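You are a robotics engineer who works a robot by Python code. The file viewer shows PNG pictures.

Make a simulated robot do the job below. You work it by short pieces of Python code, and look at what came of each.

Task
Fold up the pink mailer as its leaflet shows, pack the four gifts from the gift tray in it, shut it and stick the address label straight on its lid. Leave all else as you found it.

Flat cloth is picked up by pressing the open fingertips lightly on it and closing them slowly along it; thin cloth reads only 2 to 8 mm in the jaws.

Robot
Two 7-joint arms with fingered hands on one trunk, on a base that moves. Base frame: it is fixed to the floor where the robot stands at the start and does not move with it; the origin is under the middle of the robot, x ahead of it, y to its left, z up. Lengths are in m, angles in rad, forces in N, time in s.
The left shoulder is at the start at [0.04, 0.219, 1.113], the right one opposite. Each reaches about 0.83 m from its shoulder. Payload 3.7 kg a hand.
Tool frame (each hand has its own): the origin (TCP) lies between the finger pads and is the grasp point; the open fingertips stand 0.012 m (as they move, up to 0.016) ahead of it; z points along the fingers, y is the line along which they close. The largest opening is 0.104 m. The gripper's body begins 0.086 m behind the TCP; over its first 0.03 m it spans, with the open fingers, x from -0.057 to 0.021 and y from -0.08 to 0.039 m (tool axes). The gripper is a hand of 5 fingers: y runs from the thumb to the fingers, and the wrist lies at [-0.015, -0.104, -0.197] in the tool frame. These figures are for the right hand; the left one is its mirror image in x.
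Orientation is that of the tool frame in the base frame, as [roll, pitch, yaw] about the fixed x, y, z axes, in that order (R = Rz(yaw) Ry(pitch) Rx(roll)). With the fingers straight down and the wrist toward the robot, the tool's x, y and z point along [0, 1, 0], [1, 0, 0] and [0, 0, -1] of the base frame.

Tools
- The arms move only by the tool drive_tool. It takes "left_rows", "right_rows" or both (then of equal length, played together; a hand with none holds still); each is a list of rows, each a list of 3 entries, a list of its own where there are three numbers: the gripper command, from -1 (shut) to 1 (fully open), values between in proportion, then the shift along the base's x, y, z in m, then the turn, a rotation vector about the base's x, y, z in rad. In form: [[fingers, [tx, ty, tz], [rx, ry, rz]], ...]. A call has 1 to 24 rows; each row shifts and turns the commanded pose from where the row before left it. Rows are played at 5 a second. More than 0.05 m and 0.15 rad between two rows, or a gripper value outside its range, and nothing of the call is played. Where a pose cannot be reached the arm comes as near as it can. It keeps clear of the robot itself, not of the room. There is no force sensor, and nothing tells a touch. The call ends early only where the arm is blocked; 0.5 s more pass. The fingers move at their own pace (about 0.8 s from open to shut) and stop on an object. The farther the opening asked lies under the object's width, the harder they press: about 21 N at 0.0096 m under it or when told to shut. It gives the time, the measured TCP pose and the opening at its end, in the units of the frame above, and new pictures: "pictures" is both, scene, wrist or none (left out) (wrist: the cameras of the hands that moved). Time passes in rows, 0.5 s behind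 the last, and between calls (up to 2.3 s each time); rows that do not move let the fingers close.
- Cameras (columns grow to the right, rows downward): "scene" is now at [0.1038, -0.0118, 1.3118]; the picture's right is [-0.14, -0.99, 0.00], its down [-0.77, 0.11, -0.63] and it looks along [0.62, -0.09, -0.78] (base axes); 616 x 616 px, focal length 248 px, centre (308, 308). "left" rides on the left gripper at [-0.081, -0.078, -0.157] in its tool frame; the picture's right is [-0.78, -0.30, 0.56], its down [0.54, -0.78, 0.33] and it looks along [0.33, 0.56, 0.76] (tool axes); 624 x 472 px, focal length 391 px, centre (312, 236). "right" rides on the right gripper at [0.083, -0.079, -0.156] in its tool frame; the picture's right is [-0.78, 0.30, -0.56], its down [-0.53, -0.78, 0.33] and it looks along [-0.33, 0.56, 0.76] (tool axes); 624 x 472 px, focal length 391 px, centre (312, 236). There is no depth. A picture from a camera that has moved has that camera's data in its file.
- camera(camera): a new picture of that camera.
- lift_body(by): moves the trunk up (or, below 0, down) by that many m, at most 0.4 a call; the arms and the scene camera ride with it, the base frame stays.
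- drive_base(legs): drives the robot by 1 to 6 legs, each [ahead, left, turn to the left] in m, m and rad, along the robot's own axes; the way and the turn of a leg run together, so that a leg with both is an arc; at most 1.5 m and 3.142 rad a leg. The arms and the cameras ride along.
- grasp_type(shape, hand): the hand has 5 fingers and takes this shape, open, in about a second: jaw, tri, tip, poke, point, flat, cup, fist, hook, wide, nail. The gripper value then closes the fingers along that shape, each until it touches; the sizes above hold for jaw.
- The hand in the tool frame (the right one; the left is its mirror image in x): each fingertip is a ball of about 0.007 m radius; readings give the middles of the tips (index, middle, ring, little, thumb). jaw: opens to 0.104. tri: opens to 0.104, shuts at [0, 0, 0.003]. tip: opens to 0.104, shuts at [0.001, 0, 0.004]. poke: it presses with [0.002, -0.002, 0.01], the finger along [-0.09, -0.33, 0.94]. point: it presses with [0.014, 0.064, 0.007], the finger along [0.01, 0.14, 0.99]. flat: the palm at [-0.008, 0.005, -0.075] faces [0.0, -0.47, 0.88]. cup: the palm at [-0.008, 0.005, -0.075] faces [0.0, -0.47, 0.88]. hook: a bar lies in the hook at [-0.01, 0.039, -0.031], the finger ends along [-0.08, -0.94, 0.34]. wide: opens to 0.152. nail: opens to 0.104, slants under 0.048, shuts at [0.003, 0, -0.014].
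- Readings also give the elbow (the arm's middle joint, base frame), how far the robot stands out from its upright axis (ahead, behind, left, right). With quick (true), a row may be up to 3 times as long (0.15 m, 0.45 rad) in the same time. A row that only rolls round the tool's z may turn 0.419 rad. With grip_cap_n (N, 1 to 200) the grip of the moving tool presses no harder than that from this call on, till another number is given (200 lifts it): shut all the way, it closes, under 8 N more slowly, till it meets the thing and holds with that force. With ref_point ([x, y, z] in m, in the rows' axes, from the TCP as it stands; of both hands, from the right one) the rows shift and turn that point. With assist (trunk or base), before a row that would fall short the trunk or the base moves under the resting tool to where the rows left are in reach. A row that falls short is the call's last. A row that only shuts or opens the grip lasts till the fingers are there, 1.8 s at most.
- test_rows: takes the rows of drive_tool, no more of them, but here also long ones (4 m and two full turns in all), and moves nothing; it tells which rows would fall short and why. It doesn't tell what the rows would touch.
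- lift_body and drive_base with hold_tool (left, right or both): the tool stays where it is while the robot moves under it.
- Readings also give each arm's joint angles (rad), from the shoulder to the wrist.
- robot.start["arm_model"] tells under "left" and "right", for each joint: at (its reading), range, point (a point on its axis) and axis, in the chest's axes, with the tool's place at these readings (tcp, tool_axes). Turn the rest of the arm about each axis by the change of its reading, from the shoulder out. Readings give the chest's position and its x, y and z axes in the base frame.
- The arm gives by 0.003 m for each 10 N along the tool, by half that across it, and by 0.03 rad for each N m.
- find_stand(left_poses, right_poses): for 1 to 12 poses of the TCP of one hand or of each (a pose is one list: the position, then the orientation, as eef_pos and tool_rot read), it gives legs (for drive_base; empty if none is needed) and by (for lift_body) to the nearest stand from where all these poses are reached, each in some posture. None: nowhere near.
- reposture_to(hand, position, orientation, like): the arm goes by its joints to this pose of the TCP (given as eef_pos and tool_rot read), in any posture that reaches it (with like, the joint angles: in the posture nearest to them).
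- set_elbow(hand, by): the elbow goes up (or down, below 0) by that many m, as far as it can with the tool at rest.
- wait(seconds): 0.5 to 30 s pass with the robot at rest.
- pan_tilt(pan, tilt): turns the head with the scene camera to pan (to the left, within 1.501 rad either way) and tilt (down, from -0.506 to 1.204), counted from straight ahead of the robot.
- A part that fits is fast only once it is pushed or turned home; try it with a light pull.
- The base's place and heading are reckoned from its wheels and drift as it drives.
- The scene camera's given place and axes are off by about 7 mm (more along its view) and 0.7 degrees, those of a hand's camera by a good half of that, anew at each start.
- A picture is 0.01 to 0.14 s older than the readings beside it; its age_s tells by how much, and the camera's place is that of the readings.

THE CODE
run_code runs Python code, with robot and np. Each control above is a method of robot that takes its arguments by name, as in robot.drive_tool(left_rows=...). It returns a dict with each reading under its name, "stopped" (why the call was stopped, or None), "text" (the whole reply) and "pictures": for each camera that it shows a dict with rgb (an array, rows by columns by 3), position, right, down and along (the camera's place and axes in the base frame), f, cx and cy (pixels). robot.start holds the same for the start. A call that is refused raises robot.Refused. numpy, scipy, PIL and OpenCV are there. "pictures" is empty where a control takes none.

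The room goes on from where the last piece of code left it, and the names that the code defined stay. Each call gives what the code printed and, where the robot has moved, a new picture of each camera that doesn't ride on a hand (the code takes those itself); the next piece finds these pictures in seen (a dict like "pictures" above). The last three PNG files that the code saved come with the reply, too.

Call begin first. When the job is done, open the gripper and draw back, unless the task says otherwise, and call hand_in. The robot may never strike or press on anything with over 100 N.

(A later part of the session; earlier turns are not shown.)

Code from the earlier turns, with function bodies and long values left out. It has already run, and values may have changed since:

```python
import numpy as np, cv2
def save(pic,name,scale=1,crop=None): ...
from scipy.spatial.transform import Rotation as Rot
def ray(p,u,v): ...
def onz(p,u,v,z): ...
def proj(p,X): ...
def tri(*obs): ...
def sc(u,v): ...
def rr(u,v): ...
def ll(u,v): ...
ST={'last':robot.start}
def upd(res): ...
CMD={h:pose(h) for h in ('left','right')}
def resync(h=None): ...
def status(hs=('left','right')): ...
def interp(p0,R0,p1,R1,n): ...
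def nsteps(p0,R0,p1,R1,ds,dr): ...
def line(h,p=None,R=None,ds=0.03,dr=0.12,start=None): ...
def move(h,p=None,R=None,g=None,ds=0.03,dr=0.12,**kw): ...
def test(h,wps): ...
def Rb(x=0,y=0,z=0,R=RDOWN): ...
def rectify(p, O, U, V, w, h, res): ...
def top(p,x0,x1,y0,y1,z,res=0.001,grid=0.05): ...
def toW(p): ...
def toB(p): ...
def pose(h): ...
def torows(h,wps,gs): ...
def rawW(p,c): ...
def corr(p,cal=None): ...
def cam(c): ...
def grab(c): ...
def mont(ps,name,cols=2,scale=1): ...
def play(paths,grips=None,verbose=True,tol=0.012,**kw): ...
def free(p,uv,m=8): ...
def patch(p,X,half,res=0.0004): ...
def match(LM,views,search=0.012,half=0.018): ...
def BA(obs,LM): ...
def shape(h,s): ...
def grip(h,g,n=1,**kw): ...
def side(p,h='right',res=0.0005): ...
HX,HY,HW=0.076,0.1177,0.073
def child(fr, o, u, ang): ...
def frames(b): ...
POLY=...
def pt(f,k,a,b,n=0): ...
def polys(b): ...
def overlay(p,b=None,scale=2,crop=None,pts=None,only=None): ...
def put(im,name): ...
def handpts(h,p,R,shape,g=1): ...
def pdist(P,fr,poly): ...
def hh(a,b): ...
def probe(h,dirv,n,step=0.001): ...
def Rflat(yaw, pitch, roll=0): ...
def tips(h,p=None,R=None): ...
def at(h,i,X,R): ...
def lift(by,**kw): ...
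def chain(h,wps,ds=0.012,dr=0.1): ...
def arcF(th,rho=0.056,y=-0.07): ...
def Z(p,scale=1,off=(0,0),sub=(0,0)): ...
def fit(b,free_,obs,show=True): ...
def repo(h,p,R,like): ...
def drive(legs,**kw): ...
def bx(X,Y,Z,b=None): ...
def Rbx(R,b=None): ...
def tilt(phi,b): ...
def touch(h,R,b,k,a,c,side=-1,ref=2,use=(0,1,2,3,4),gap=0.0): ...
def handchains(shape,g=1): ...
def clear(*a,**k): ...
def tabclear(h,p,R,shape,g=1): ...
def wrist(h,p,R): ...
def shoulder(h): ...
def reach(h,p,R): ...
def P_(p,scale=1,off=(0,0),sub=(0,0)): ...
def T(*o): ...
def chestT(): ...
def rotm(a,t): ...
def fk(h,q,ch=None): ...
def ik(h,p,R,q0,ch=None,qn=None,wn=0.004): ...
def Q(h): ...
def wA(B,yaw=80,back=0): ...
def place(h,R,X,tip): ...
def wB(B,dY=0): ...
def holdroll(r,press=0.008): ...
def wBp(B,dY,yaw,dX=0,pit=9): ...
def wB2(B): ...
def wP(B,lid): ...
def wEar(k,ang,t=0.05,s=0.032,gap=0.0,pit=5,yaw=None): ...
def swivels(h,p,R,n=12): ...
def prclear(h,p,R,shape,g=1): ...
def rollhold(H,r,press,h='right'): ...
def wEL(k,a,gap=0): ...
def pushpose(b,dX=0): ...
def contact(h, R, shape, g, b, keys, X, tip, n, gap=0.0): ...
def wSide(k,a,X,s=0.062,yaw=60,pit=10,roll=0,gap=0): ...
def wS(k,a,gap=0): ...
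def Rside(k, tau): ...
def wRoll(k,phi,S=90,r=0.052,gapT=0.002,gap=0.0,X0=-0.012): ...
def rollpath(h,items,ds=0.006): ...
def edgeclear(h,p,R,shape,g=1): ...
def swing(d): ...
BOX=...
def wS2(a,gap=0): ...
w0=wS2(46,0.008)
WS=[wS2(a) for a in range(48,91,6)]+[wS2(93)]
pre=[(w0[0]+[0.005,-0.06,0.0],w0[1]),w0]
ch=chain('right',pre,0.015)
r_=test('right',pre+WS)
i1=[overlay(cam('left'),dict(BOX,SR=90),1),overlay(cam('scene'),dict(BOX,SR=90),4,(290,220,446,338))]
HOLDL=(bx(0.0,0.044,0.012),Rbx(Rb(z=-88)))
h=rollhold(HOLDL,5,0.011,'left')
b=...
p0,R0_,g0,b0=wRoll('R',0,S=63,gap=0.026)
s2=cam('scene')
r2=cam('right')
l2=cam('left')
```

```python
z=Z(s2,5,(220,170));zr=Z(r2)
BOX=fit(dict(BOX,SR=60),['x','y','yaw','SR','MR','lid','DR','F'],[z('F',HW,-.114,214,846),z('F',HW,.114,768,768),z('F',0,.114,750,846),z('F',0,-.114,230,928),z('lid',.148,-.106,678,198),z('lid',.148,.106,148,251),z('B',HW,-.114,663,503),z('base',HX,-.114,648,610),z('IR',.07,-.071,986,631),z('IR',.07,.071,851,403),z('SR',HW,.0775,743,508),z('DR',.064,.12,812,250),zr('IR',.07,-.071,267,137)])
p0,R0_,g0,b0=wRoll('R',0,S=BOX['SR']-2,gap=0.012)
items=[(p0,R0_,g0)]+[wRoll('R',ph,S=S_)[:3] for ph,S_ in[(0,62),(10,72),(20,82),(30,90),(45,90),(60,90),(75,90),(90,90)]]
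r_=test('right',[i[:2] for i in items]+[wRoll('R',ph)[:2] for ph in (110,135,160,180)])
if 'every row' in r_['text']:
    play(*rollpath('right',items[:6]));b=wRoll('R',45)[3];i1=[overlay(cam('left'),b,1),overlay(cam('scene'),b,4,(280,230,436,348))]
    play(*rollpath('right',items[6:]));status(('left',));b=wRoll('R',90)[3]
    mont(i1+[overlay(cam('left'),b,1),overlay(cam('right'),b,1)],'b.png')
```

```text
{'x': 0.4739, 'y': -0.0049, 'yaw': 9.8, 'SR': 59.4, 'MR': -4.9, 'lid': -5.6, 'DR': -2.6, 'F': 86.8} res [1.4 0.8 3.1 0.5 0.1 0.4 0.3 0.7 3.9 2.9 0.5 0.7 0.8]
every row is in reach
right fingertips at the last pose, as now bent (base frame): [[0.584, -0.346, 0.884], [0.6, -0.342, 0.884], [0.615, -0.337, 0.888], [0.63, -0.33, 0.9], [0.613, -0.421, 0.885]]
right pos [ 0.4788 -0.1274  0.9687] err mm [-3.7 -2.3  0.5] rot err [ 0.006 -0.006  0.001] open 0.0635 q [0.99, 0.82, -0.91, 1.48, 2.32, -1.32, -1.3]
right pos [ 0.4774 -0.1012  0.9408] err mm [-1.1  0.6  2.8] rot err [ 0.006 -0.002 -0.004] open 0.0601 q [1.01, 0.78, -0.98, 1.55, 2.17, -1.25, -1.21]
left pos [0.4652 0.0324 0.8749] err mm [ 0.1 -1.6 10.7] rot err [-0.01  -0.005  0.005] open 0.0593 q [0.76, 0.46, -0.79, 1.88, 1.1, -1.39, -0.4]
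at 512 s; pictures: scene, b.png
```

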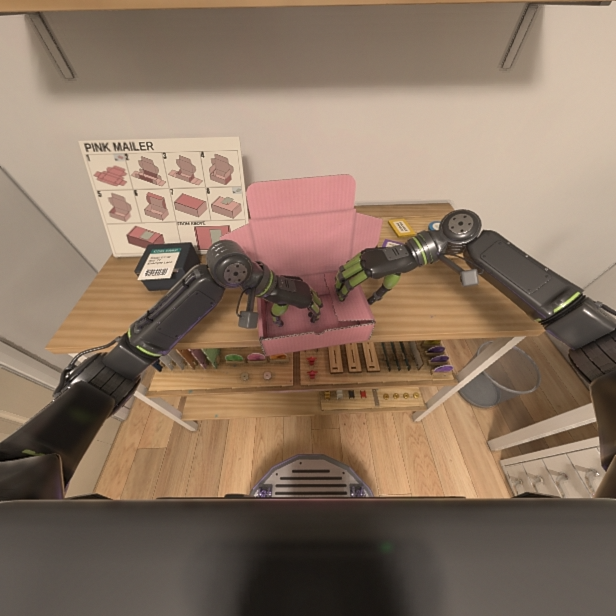

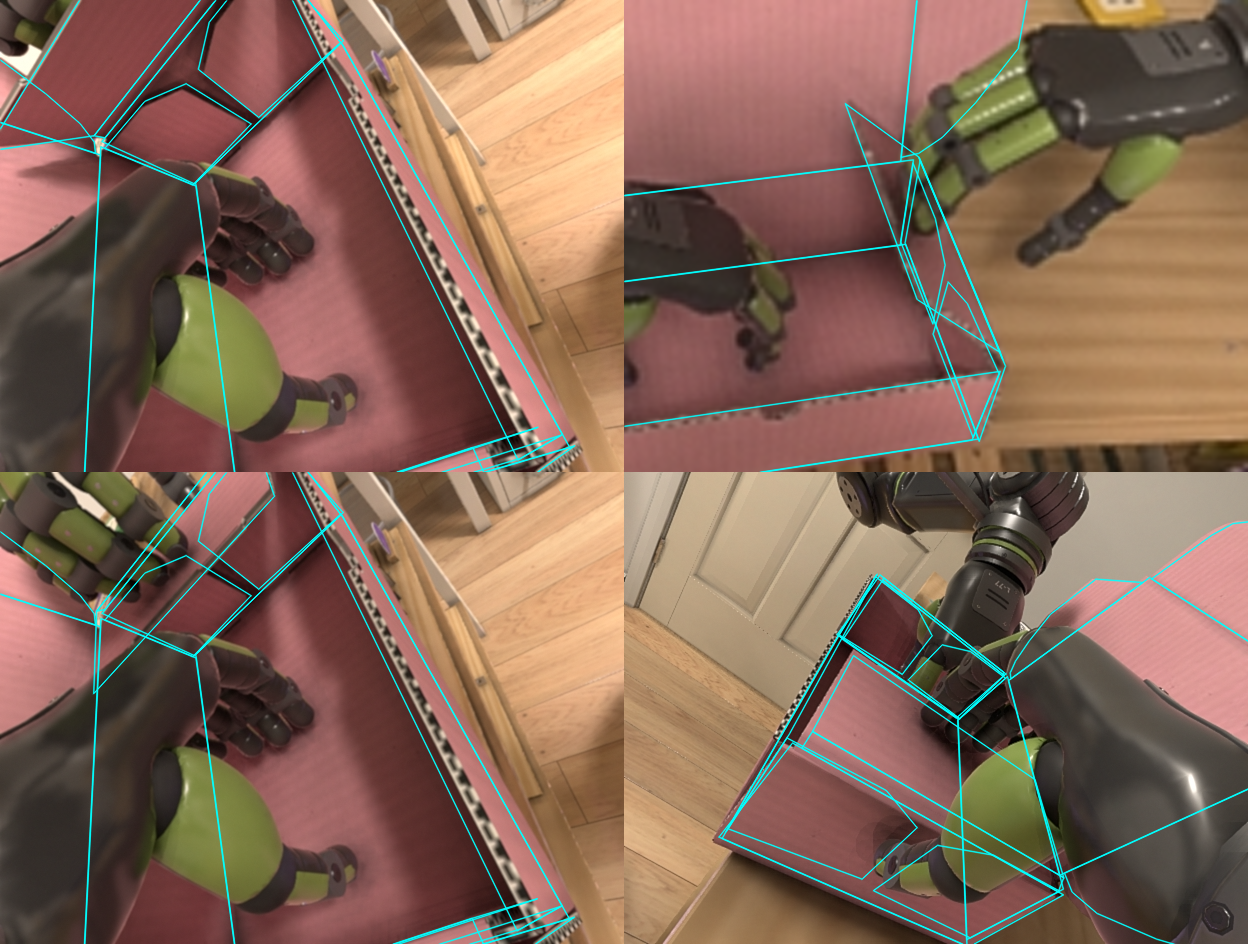

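```python
play(*rollpath('right',[wRoll('R',ph)[:3] for ph in (100,110,122,135,145)],0.004))
R=Rside('R',0)
play(*rollpath('right',[(bx(-0.012,-0.102,0.028),R,-0.15),(bx(-0.012,-0.103,0.017),R,-0.05)],0.004));l1=cam('left')
grip('right',-1,1);status(('right',))
for i in range(3):
    move('right',CMD['right'][0]+(bx(0,-0.0025,0.0017)-bx(0,0,0)));print(ST['last']['right_fingertips'])
for i in range(6):
    r_=grip('right',-1,8)
    if r_['right_opening']<0.0135: break
status()
l2=cam('left');mont([overlay(l1,None,2,(62,0,374,236)),overlay(l2,None,2,(62,0,374,236))],'b.png')
```

```text
right pos [ 0.4772 -0.107   0.9058] err mm [-2.1 -0.3  2.4] rot err [ 0.001  0.    -0.   ] open 0.0368 q [1.16, 0.73, -1.17, 1.63, 1.84, -1.28, -0.96]
right pos [ 0.478  -0.1074  0.8807] err mm [-1.6  1.   0.7] rot err [ 0.003  0.003 -0.002] open 0.0505 q [1.14, 0.71, -1.2, 1.62, 1.78, -1.27, -0.96]
grip -1 0.0317 [[0.0056, 0.0233, 0.0028], [-0.011, 0.0236, 0.0016], [-0.0281, 0.0246, -0.0016], [-0.0436, 0.0266, -0.0124], [0.0018, -0.0144, 0.0007]]
right pos [ 0.4789 -0.1118  0.8785] err mm [-0.8 -3.3 -1.5] rot err [-0.002 -0.002 -0.005] open 0.0317 q [1.14, 0.72, -1.2, 1.61, 1.77, -1.27, -0.96]
right pos [ 0.4787 -0.112   0.8794] err mm [-1.3 -1.2 -2.3] rot err [-0.002 -0.    -0.003] open 0.0278 q [1.14, 0.72, -1.2, 1.61, 1.78, -1.27, -0.97]
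[[0.0061, 0.0217, 0.0034], [-0.011, 0.0228, 0.0034], [-0.0277, 0.0216, -0.0002], [-0.0426, 0.0232, -0.012], [0.0007, -0.014, 0.0031]]
right pos [ 0.4792 -0.1134  0.8815] err mm [-1.2 -0.1 -1.9] rot err [-0.001  0.001 -0.002] open 0.0242 q [1.14, 0.73, -1.2, 1.62, 1.78, -1.28, -0.97]
[[0.0066, 0.0213, 0.0044], [-0.0112, 0.0208, 0.0025], [-0.0277, 0.0204, -0.0008], [-0.0427, 0.0204, -0.0126], [0.0005, -0.013, 0.002]]
right pos [ 0.4811 -0.1163  0.8816] err mm [ 0.2 -0.5 -3.5] rot err [-0.002  0.001 -0.002] open 0.021 q [1.14, 0.73, -1.19, 1.61, 1.78, -1.28, -0.98]
[[0.0062, 0.0177, 0.0035], [-0.0115, 0.0186, 0.0028], [-0.0276, 0.0205, -0.0012], [-0.0416, 0.0177, -0.0126], [-0.0003, -0.0094, 0.0019]]
grip -1 0.0125 [[0.0055, 0.0132, 0.0032], [-0.0114, 0.0132, 0.0022], [-0.0278, 0.016, -0.0009], [-0.0437, 0.0146, -0.0121], [-0.0003, -0.007, 0.0016]]
left pos [0.4661 0.0316 0.875 ] err mm [ 1.  -2.4 10.8] rot err [-0.016 -0.005  0.003] open 0.0588 q [0.76, 0.46, -0.78, 1.88, 1.1, -1.38, -0.41]
right pos [ 0.4796 -0.1184  0.8823] err mm [-1.3 -2.6 -2.8] rot err [-0.003  0.002 -0.003] open 0.0125 q [1.14, 0.73, -1.19, 1.61, 1.78, -1.28, -0.98]
at 523 s; pictures: scene, b.png
```

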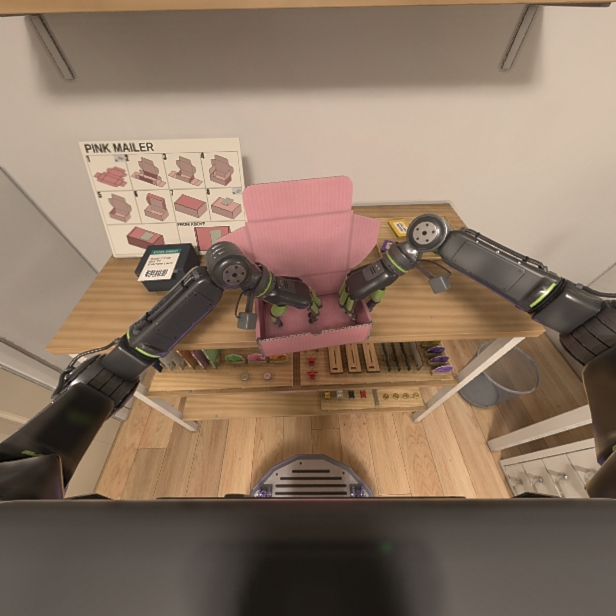

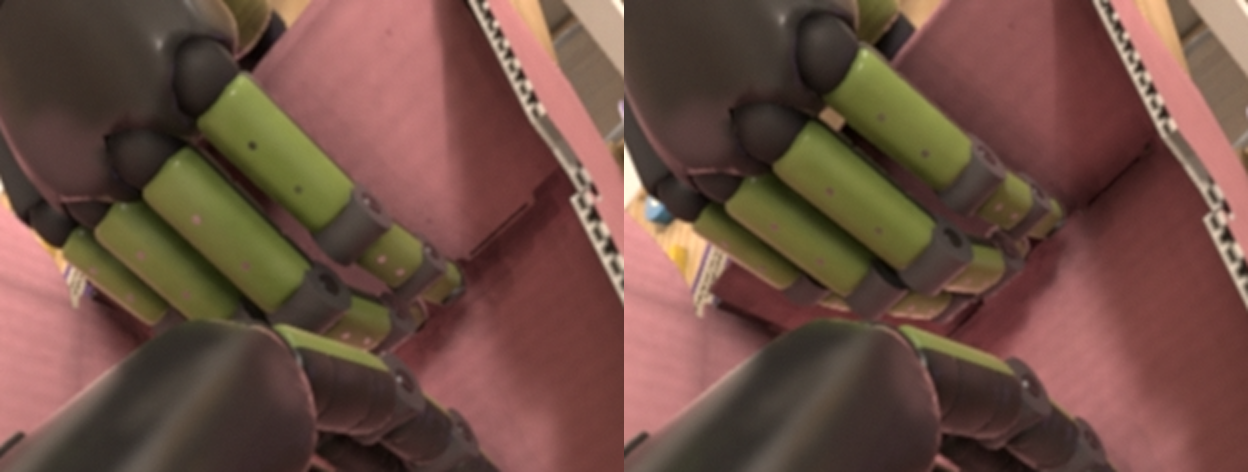

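```python
move('right',CMD['right'][0]+(bx(0,-0.002,-0.005)-bx(0,0,0)),ds=0.002);grip('right',-1,3)
BOX.update(SR=90,MR=90,IR=90,FR=90,BR=90,F=88)
p,R=CMD['left'];play({'left':chain('left',[(p+[0,0,0.02],R)],0.008)})
play({'left':chain('left',[(p+[-0.005,0.0,0.12],R),(np.array([0.42,0.25,1.02]),Rb(z=-75,y=-10))],0.025)})
tgt=dict(BOX,x=0.512,y=0.03,yaw=1.5)
def carry(h,b0,b1,dz=0):
    p,R=CMD[h];Rz=Rot.from_euler('z',b1['yaw']-b0['yaw'],degrees=True);return Rz.apply(p-bx(0,0,0,b0))+bx(0,0,dz,b1),Rz*R
w=carry('right',BOX,tgt,0.001);move('right',*w,ds=0.008,dr=0.03)
BOX=tgt
grip('right',0.1,4);move('right',CMD['right'][0]+[0,0,0.09],ds=0.02)
s2=cam('scene');r2=cam('right');l2=cam('left')
put(overlay(s2,BOX,4,(190,160,440,370)),'a.png');mont([overlay(r2,None,1),overlay(l2,None,1)],'b.png')
```

```text
right pos [ 0.4796 -0.1184  0.8804] err mm [-1.6 -0.6  0.3] rot err [-0.    -0.003 -0.002] open 0.0116 q [1.14, 0.73, -1.19, 1.61, 1.78, -1.28, -0.99]
grip -1 0.0116 [[0.0055, 0.0132, 0.0032], [-0.01, 0.0126, 0.0021], [-0.0278, 0.0149, -0.001], [-0.0426, 0.0136, -0.013], [0.0005, -0.0059, 0.002]]
left pos [0.4657 0.0335 0.8854] err mm [ 0.7 -0.5  1.2] rot err [0.001 0.002 0.003] open 0.0587 q [0.78, 0.46, -0.78, 1.89, 1.11, -1.42, -0.38]
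left pos [0.4201 0.2479 1.0211] err mm [ 0.1 -2.1  1.1] rot err [ 0.001 -0.003  0.004] open 0.0587 q [0.62, 0.96, -0.13, 1.96, 1.8, -1.61, -0.59]
right pos [ 0.4998 -0.0831  0.8815] err mm [-3.1 -0.3  0.4] rot err [-0.002 -0.002 -0.003] open 0.0113 q [1.17, 0.66, -1.23, 1.59, 1.7, -1.19, -0.8]
grip 0.1 0.0575 [[0.0058, 0.035, 0.0042], [-0.0114, 0.0348, 0.0044], [-0.027, 0.0355, 0.0], [-0.0432, 0.0375, -0.0118], [-0.0006, -0.0369, 0.0031]]
right pos [ 0.4987 -0.0833  0.9702] err mm [-4.3 -0.6 -0.9] rot err [-0.001 -0.004 -0.003] open 0.0575 q [1.34, 0.66, -1.17, 1.62, 1.8, -1.32, -0.7]
at 535 s; pictures: scene, a.png, b.png
```

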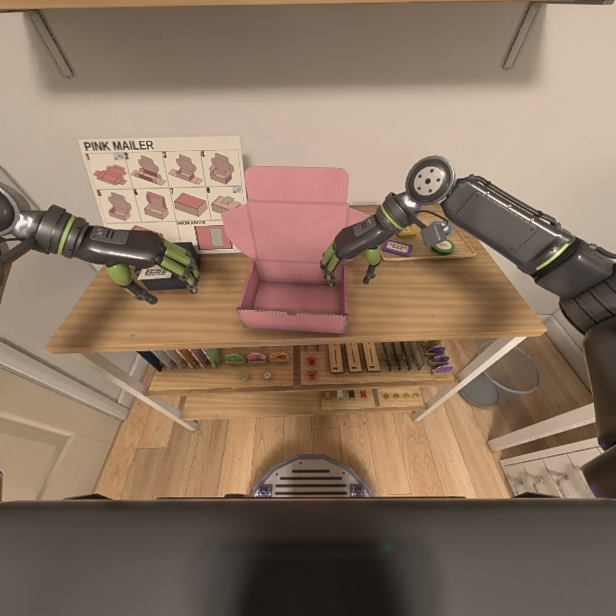

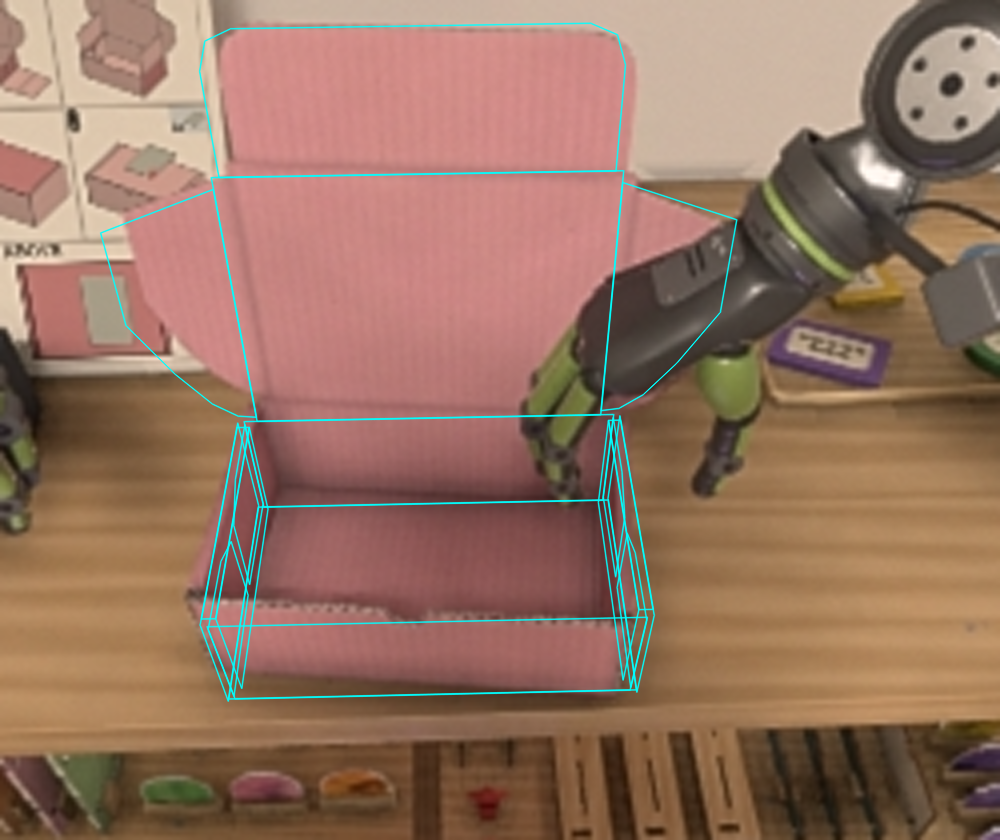

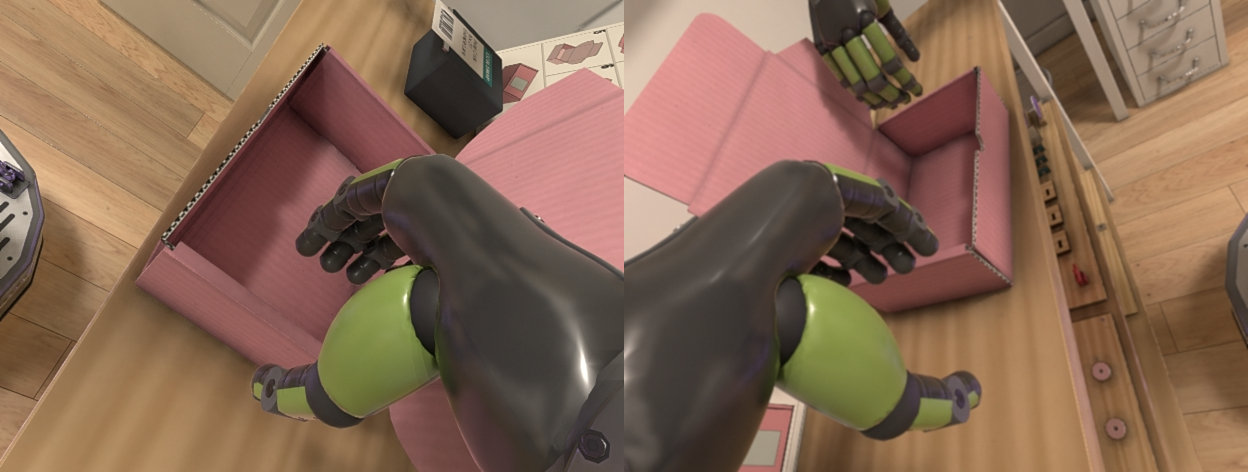

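```python
status()
print(BOX)
s=cam('scene')
put(overlay(s,BOX,4,(190,160,440,410)),'a') if False else None
```

```text
left pos [0.4202 0.2482 1.0214] err mm [ 0.2 -1.8  1.4] rot err [ 0.001 -0.003  0.004] open 0.0587 q [0.63, 0.96, -0.13, 1.96, 1.81, -1.61, -0.58]
right pos [ 0.4987 -0.0833  0.9702] err mm [-4.3 -0.6 -0.9] rot err [-0.001 -0.004 -0.003] open 0.0575 q [1.34, 0.66, -1.17, 1.62, 1.8, -1.32, -0.7]
{'x': 0.512, 'y': 0.03, 'z': 0.863, 'yaw': 1.5, 'pitch': 0.0, 'roll': 0.0, 'F': 88, 'B': 87.7386503428413, 'lid': -5.624587120827685, 'tuck': 0.0, 'FL': 90, 'FR': 90, 'BL': 90, 'BR': 90, 'DL': 0.0, 'DR': -2.58425985709663, 'SL': 90, 'SR': 90, 'ML': 90, 'MR': 90, 'IL': 90, 'IR': 90}
at 535 s; pictures: none, as the robot has not moved
```

```python
s=cam('scene');r=cam('right');l=cam('left')
put(overlay(s,None,2),'a.png')
put(overlay(s,None,5,(190,150,410,350)),'b.png')
mont([overlay(r,None,1),overlay(l,None,1)],'c.png',2)
print(POLY)
```

```text
{'base': [(-0.076, -0.1177), (0.076, -0.1177), (0.076, 0.1177), (-0.076, 0.1177)], 'F': [(0, -0.114), (0.073, -0.114), (0.073, 0.114), (0, 0.114)], 'B': [(0, -0.114), (0.073, -0.114), (0.073, 0.114), (0, 0.114)], 'lid': [(0, -0.106), (0.148, -0.106), (0.148, 0.106), (0, 0.106)], 'tuck': [(0, -0.102), (0.05, -0.102), (0.063, -0.097), (0.068, -0.084), (0.068, 0.084), (0.063, 0.097), (0.05, 0.102), (0, 0.102)], 'FL': [(0, 0.003), (0.072, 0.003), (0.072, 0.055), (0.047, 0.068), (0, 0.0705)], 'FR': [(0, -0.003), (0.072, -0.003), (0.072, -0.055), (0.047, -0.068), (0, -0.0705)], 'BL': [(0, -0.003), (0.072, -0.003), (0.072, -0.055), (0.047, -0.068), (0, -0.0705)], 'BR': [(0, 0.003), (0.072, 0.003), (0.072, 0.055), (0.047, 0.068), (0, 0.0705)], 'DL': [(0, -0.003), (0.011, -0.004), (0.025, -0.013), (0.043, -0.034), (0.064, -0.066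), (0.064, -0.12), (0, -0.142)], 'DR': [(0, 0.003), (0.011, 0.004), (0.025, 0.013), (0.043, 0.034), (0.064, 0.066), (0.064, 0.12), (0, 0.142)], 'SL': [(0, -0.0775), (0.073, -0.0775), (0.073, 0.0775), (0, 0.0775)], 'ML': [(0, -0.0735), (0.0075, -0.0735), (0.0075, 0.0735), (0, 0.0735)], 'IL': [(0, -0.0735), (0.07, -0.071), (0.07, 0.071), (0, 0.0735)], 'SR': [(0, -0.0775), (0.073, -0.0775), (0.073, 0.0775), (0, 0.0775)], 'MR': [(0, -0.0735), (0.0075, -0.0735), (0.0075, 0.0735), (0, 0.0735)], 'IR': [(0, -0.0735), (0.07, -0.071), (0.07, 0.071), (0, 0.0735)]}
at 535 s; pictures: a.png, b.png, c.png
```

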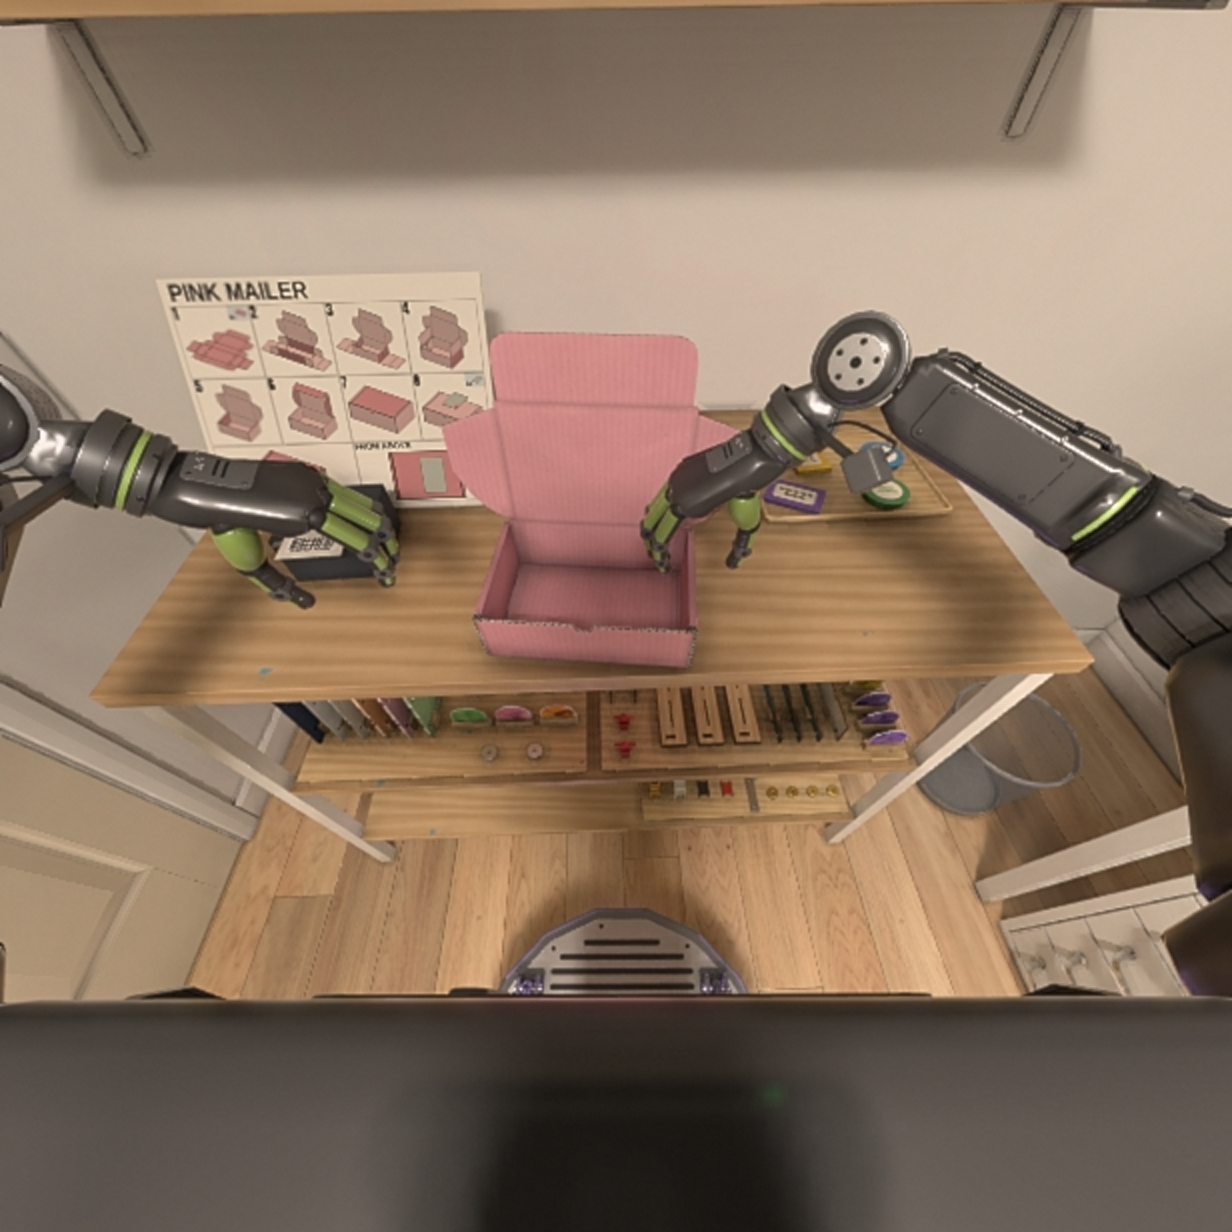

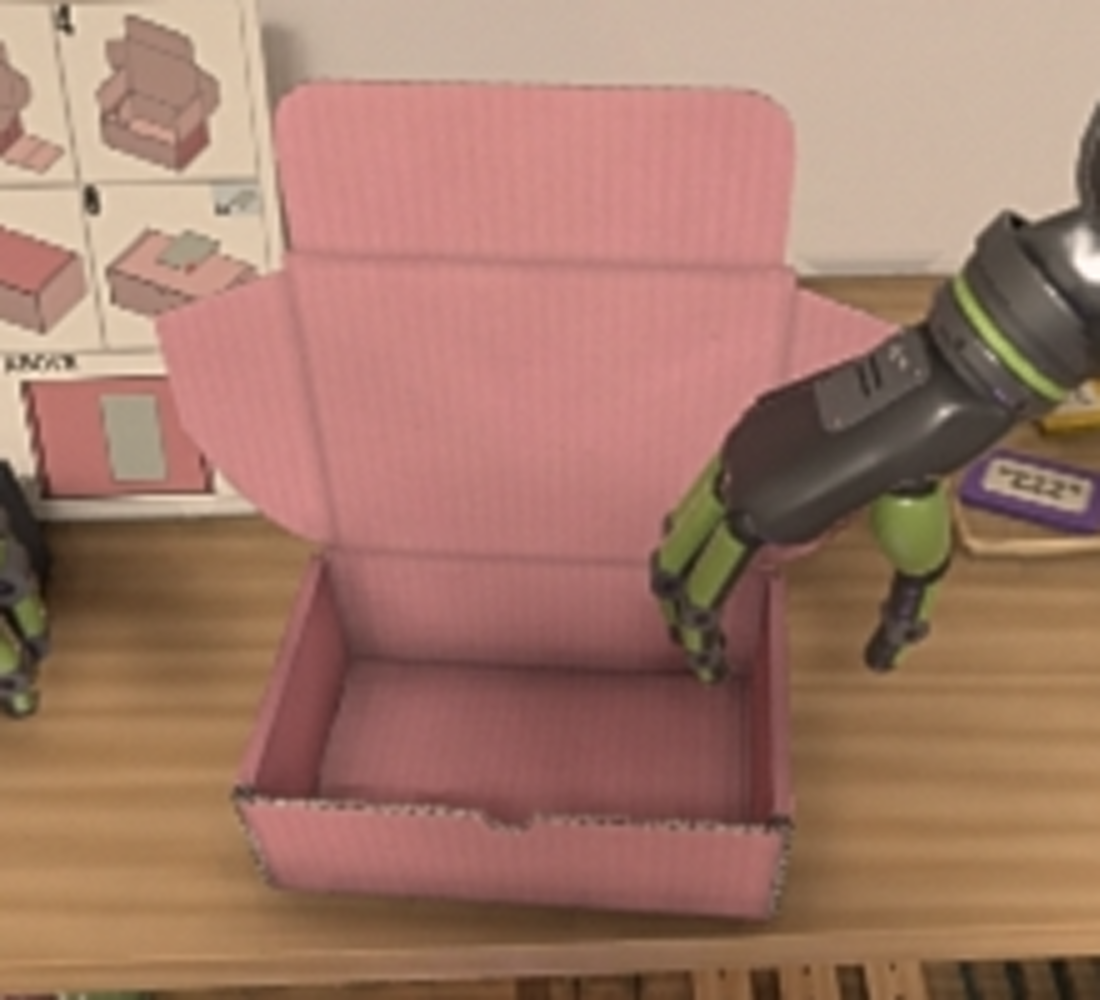

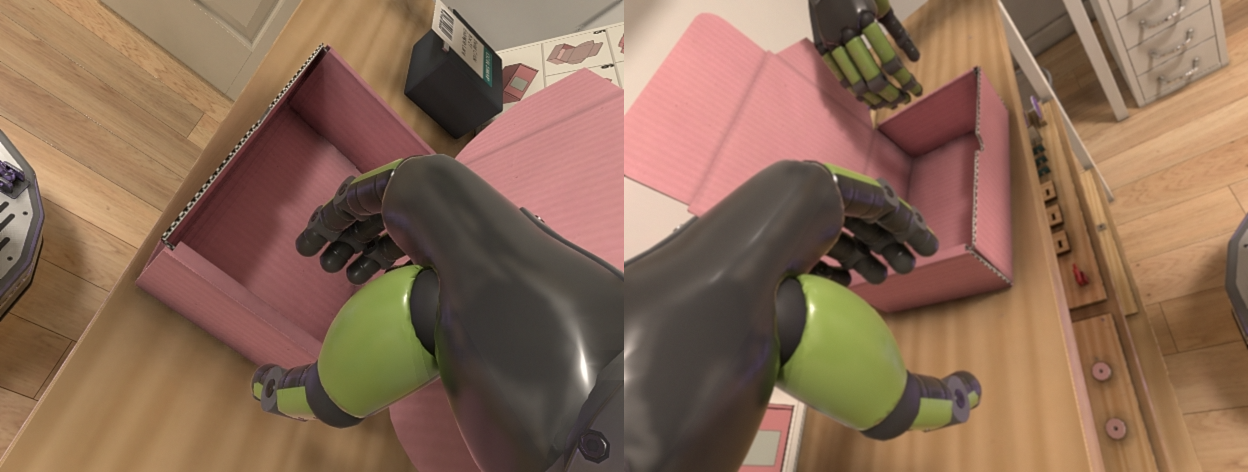

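```python
z=Z(s,5,(190,150));zr=Z(r);zl=Z(l,1,(0,0),(624,0))
obs=[z('F',.073,-.114,245,797),z('F',.073,.114,780,826),z('F',0,.114,768,918),z('F',0,-.114,275,887),z('lid',.148,.106,287,255),z('lid',.148,-.106,793,270),z('lid',0,.106,330,552),z('DL',.064,-.12,157,318),z('tuck',.068,.084,325,80),z('tuck',.068,-.084,745,90),
zr('F',.073,-.114,325,46),zr('F',.073,.114,165,243),zl('F',.073,.114,976,68),zl('F',.073,-.114,970,250),zl('base',-.076,.1177,1010,287),zl('lid',.148,-.106,766,51),zl('lid',.148,.106,690,208),zl('DR',.064,.12,806,39),zr('DL',.064,-.12,585,68)]
BOX=fit(BOX,['x','y','yaw','F','lid','tuck','DL','DR'],obs)
put(overlay(s,BOX,5,(190,150,410,350)),'b.png')
mont([overlay(r,BOX,1),overlay(l,BOX,1)],'c.png',2)
```

```text
{'x': 0.5212, 'y': 0.032, 'yaw': -4.0, 'F': 88.1, 'lid': -4.3, 'tuck': 6.9, 'DL': -1.1, 'DR': -3.8} res [0.6 1.2 0.7 1.2 0.8 1.  1.6 1.6 3.2 3.1 2.3 6.6 1.6 7.2 4.6 2.3 0.7 2.4
 3.6]
at 535 s; pictures: b.png, c.png
```

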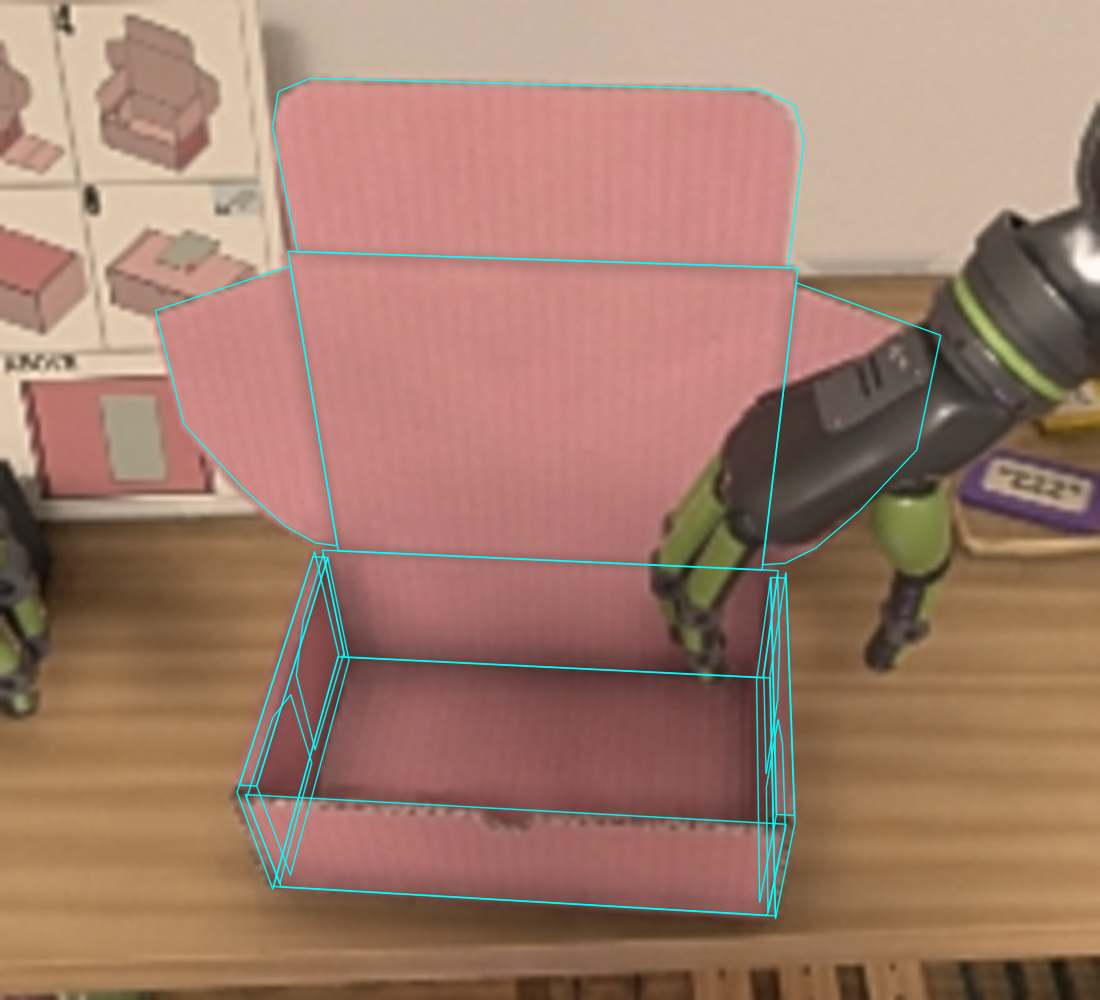

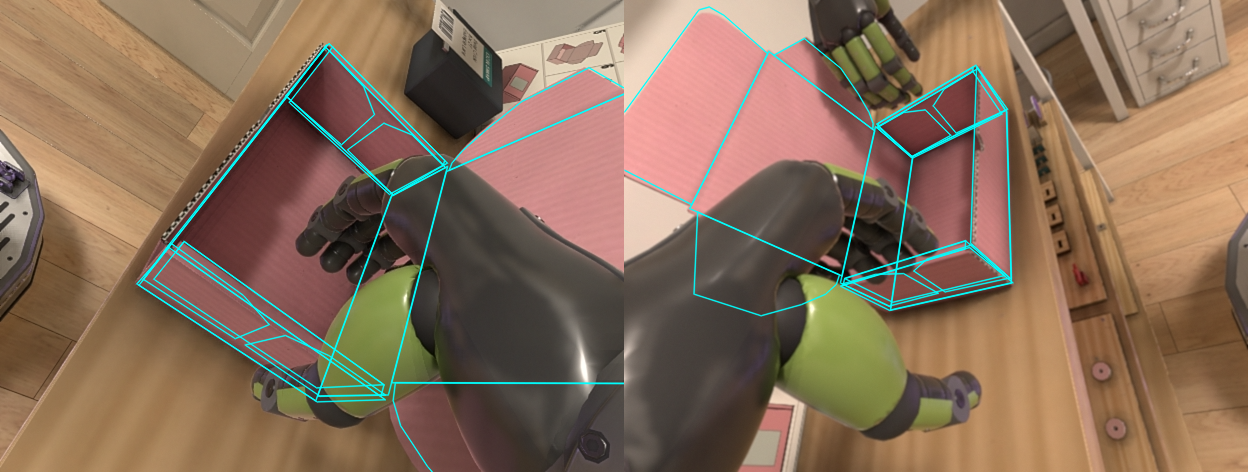

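```python
BOX['tuck']=2.0
wr=chain('right',[((0.44,-0.09,1.01),Rb(z=90)),((0.42,-0.20,1.02),Rb(z=45)),((0.44,-0.30,1.02),Rb(z=0))],0.025,0.12)
print([clear('right',p,R,'jaw',0,BOX,0.02) for p,R in wr[:6]])
test('right',wr[:24])
wl=chain('left',[((0.36,0.33,1.04),Rb(z=-45,y=-10))],0.025,0.12)
test('left',wl)
print(reach('left',*wl[-1]),ST['last']['stands out'])
```

```text
[{}, {}, {}, {}, {}, {}]
every row is in reach
right fingertips at the last pose, as now bent (base frame): [[0.616, -0.556, 1.016], [0.618, -0.573, 1.016], [0.621, -0.588, 1.02], [0.625, -0.604, 1.032], [0.545, -0.571, 1.017]]
every row is in reach
left fingertips at the last pose, as now bent (base frame): [[0.45, 0.021, 1.045], [0.46, 0.035, 1.045], [0.471, 0.048, 1.049], [0.48, 0.06, 1.061], [0.396, 0.072, 1.033]]
0.309 [0.543, 0.35, 0.556, 0.475]
at 535 s; pictures: scene
```

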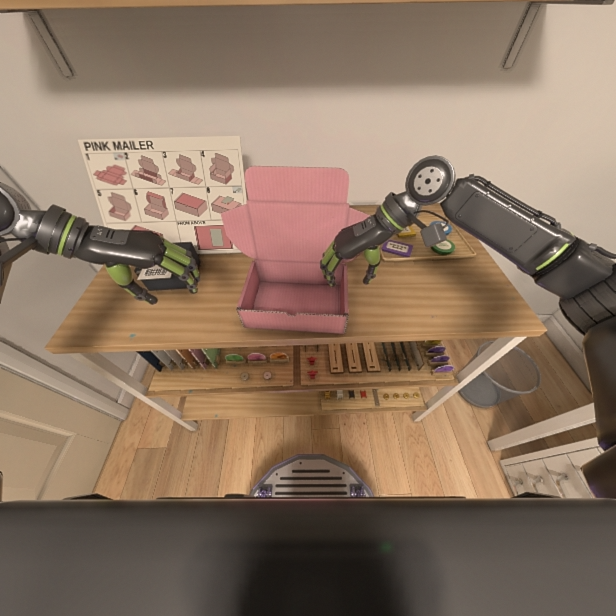

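```python
play({'right':wr,'left':wl})
drive([[0.11,-0.03,0]])
status()
s=cam('scene');r=cam('right')
put(overlay(s,BOX,2),'a.png');put(overlay(r,None,2),'b.png')
```

```text
right pos [ 0.4383 -0.2996  1.0201] err mm [-1.7  0.4  0.1] rot err [-0.001  0.001  0.   ] open 0.0575 q [1.31, 1.39, -1.06, 2.29, 1.2, -1.39, 0.9]
left pos [0.3602 0.3299 1.0424] err mm [ 0.2 -0.1  2.4] rot err [-0.001  0.003 -0.001] open 0.0587 q [0.02, 1.03, 0.65, 2.22, 1.72, -1.61, -0.25]
base [ 0.1343 -0.0285  0.    ] -0.001 None [0.48, 0.347, 0.57, 0.598]
left pos [0.4675 0.3003 1.0428] err mm [0. 0. 0.] rot err [0. 0. 0.] open 0.0587 q [0.02, 1.03, 0.65, 2.22, 1.72, -1.61, -0.25]
right pos [ 0.5424 -0.3291  1.0197] err mm [0. 0. 0.] rot err [0. 0. 0.] open 0.0575 q [1.31, 1.39, -1.06, 2.29, 1.2, -1.39, 0.9]
at 541 s; pictures: scene, a.png, b.png
```

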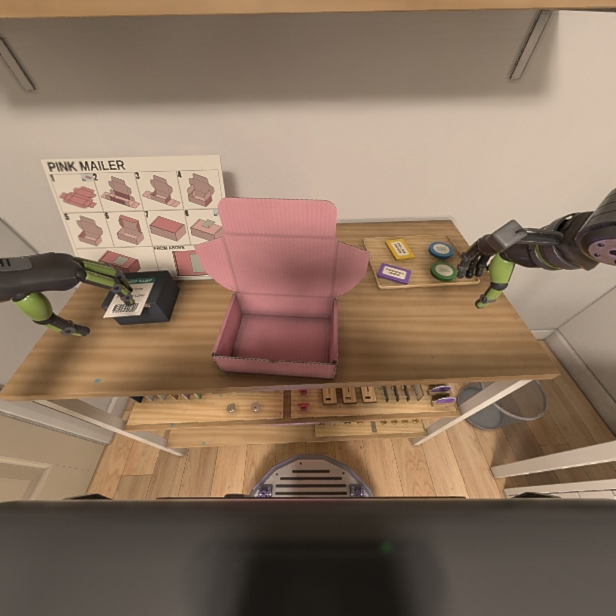

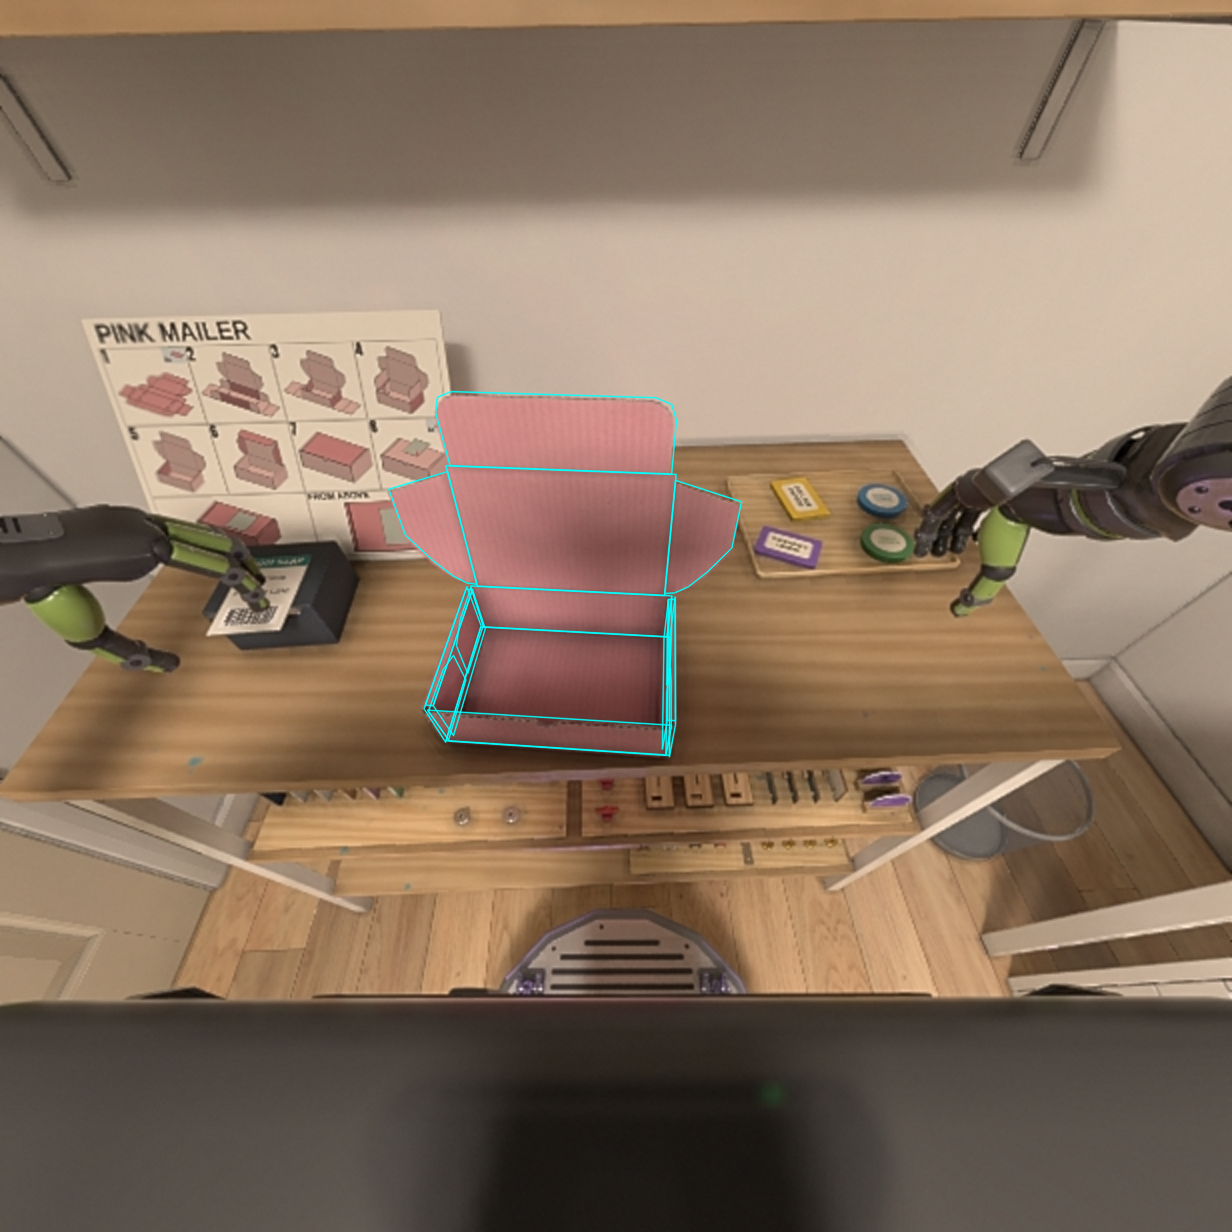

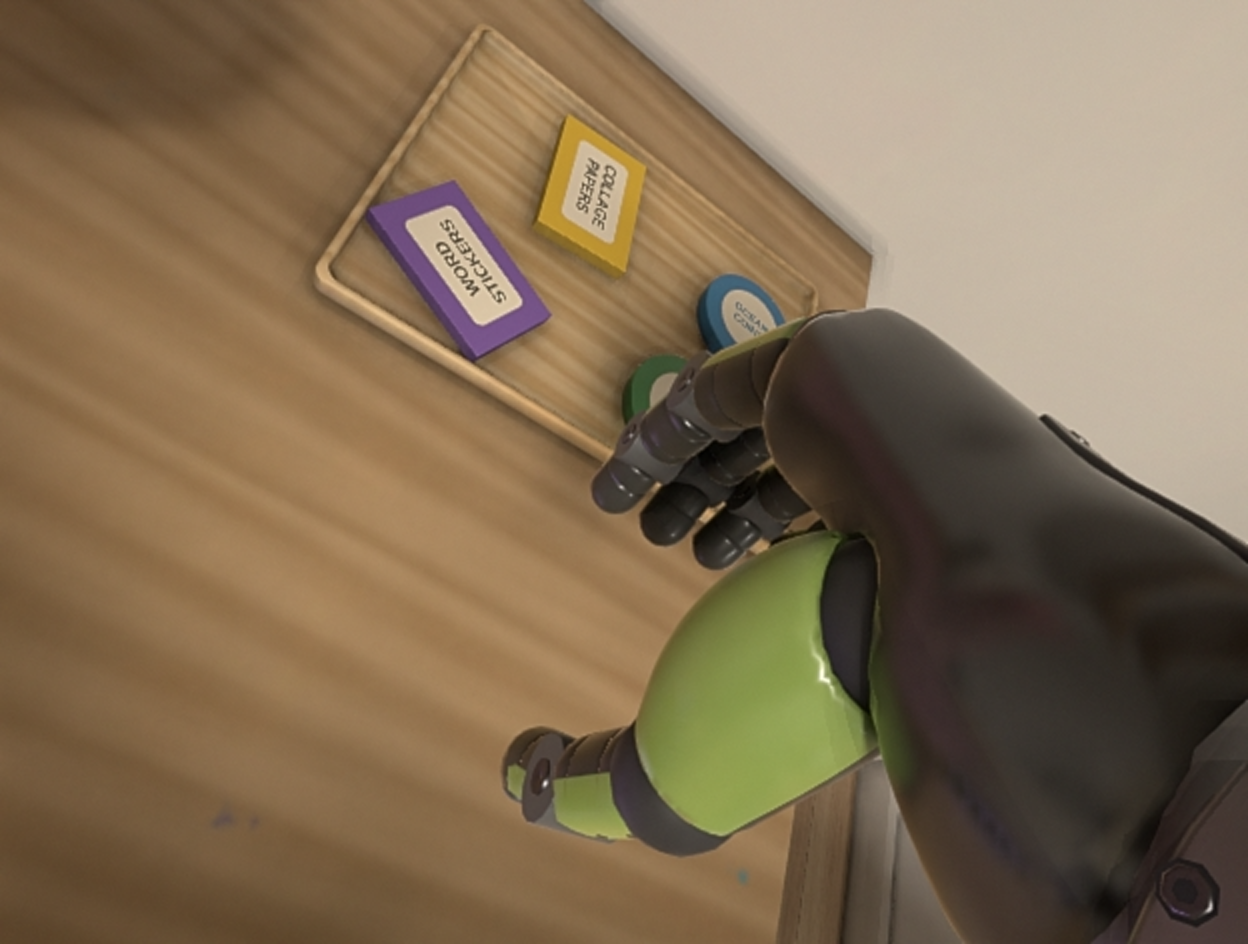

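```python
r0=r;s0=s
move('right',(0.64,-0.47,0.99),Rb(z=0));r1=cam('right')
move('right',(0.76,-0.47,0.97),Rb(z=20));r2=cam('right')
put(overlay(r1,None,2),'a.png');put(overlay(r2,None,2),'b.png')
mont([top(p,0.66,0.94,-0.50,-0.18,0.876,0.0005) for p in (s0,r0,r1,r2)],'c.png',2)
```

```text
right pos [ 0.6412 -0.4694  0.9884] err mm [ 1.2  0.6 -1.6] rot err [-0.001  0.001  0.   ] open 0.0576 q [1.21, 1.36, -1.06, 1.69, 1.31, -1.12, 0.34]
right pos [ 0.7612 -0.4694  0.9695] err mm [ 1.2  0.6 -0.5] rot err [0.006 0.001 0.004] open 0.0576 q [1.35, 0.91, -1.06, 0.91, 1.52, -1.16, -0.44]
at 545 s; pictures: scene, a.png, b.png, c.png
```

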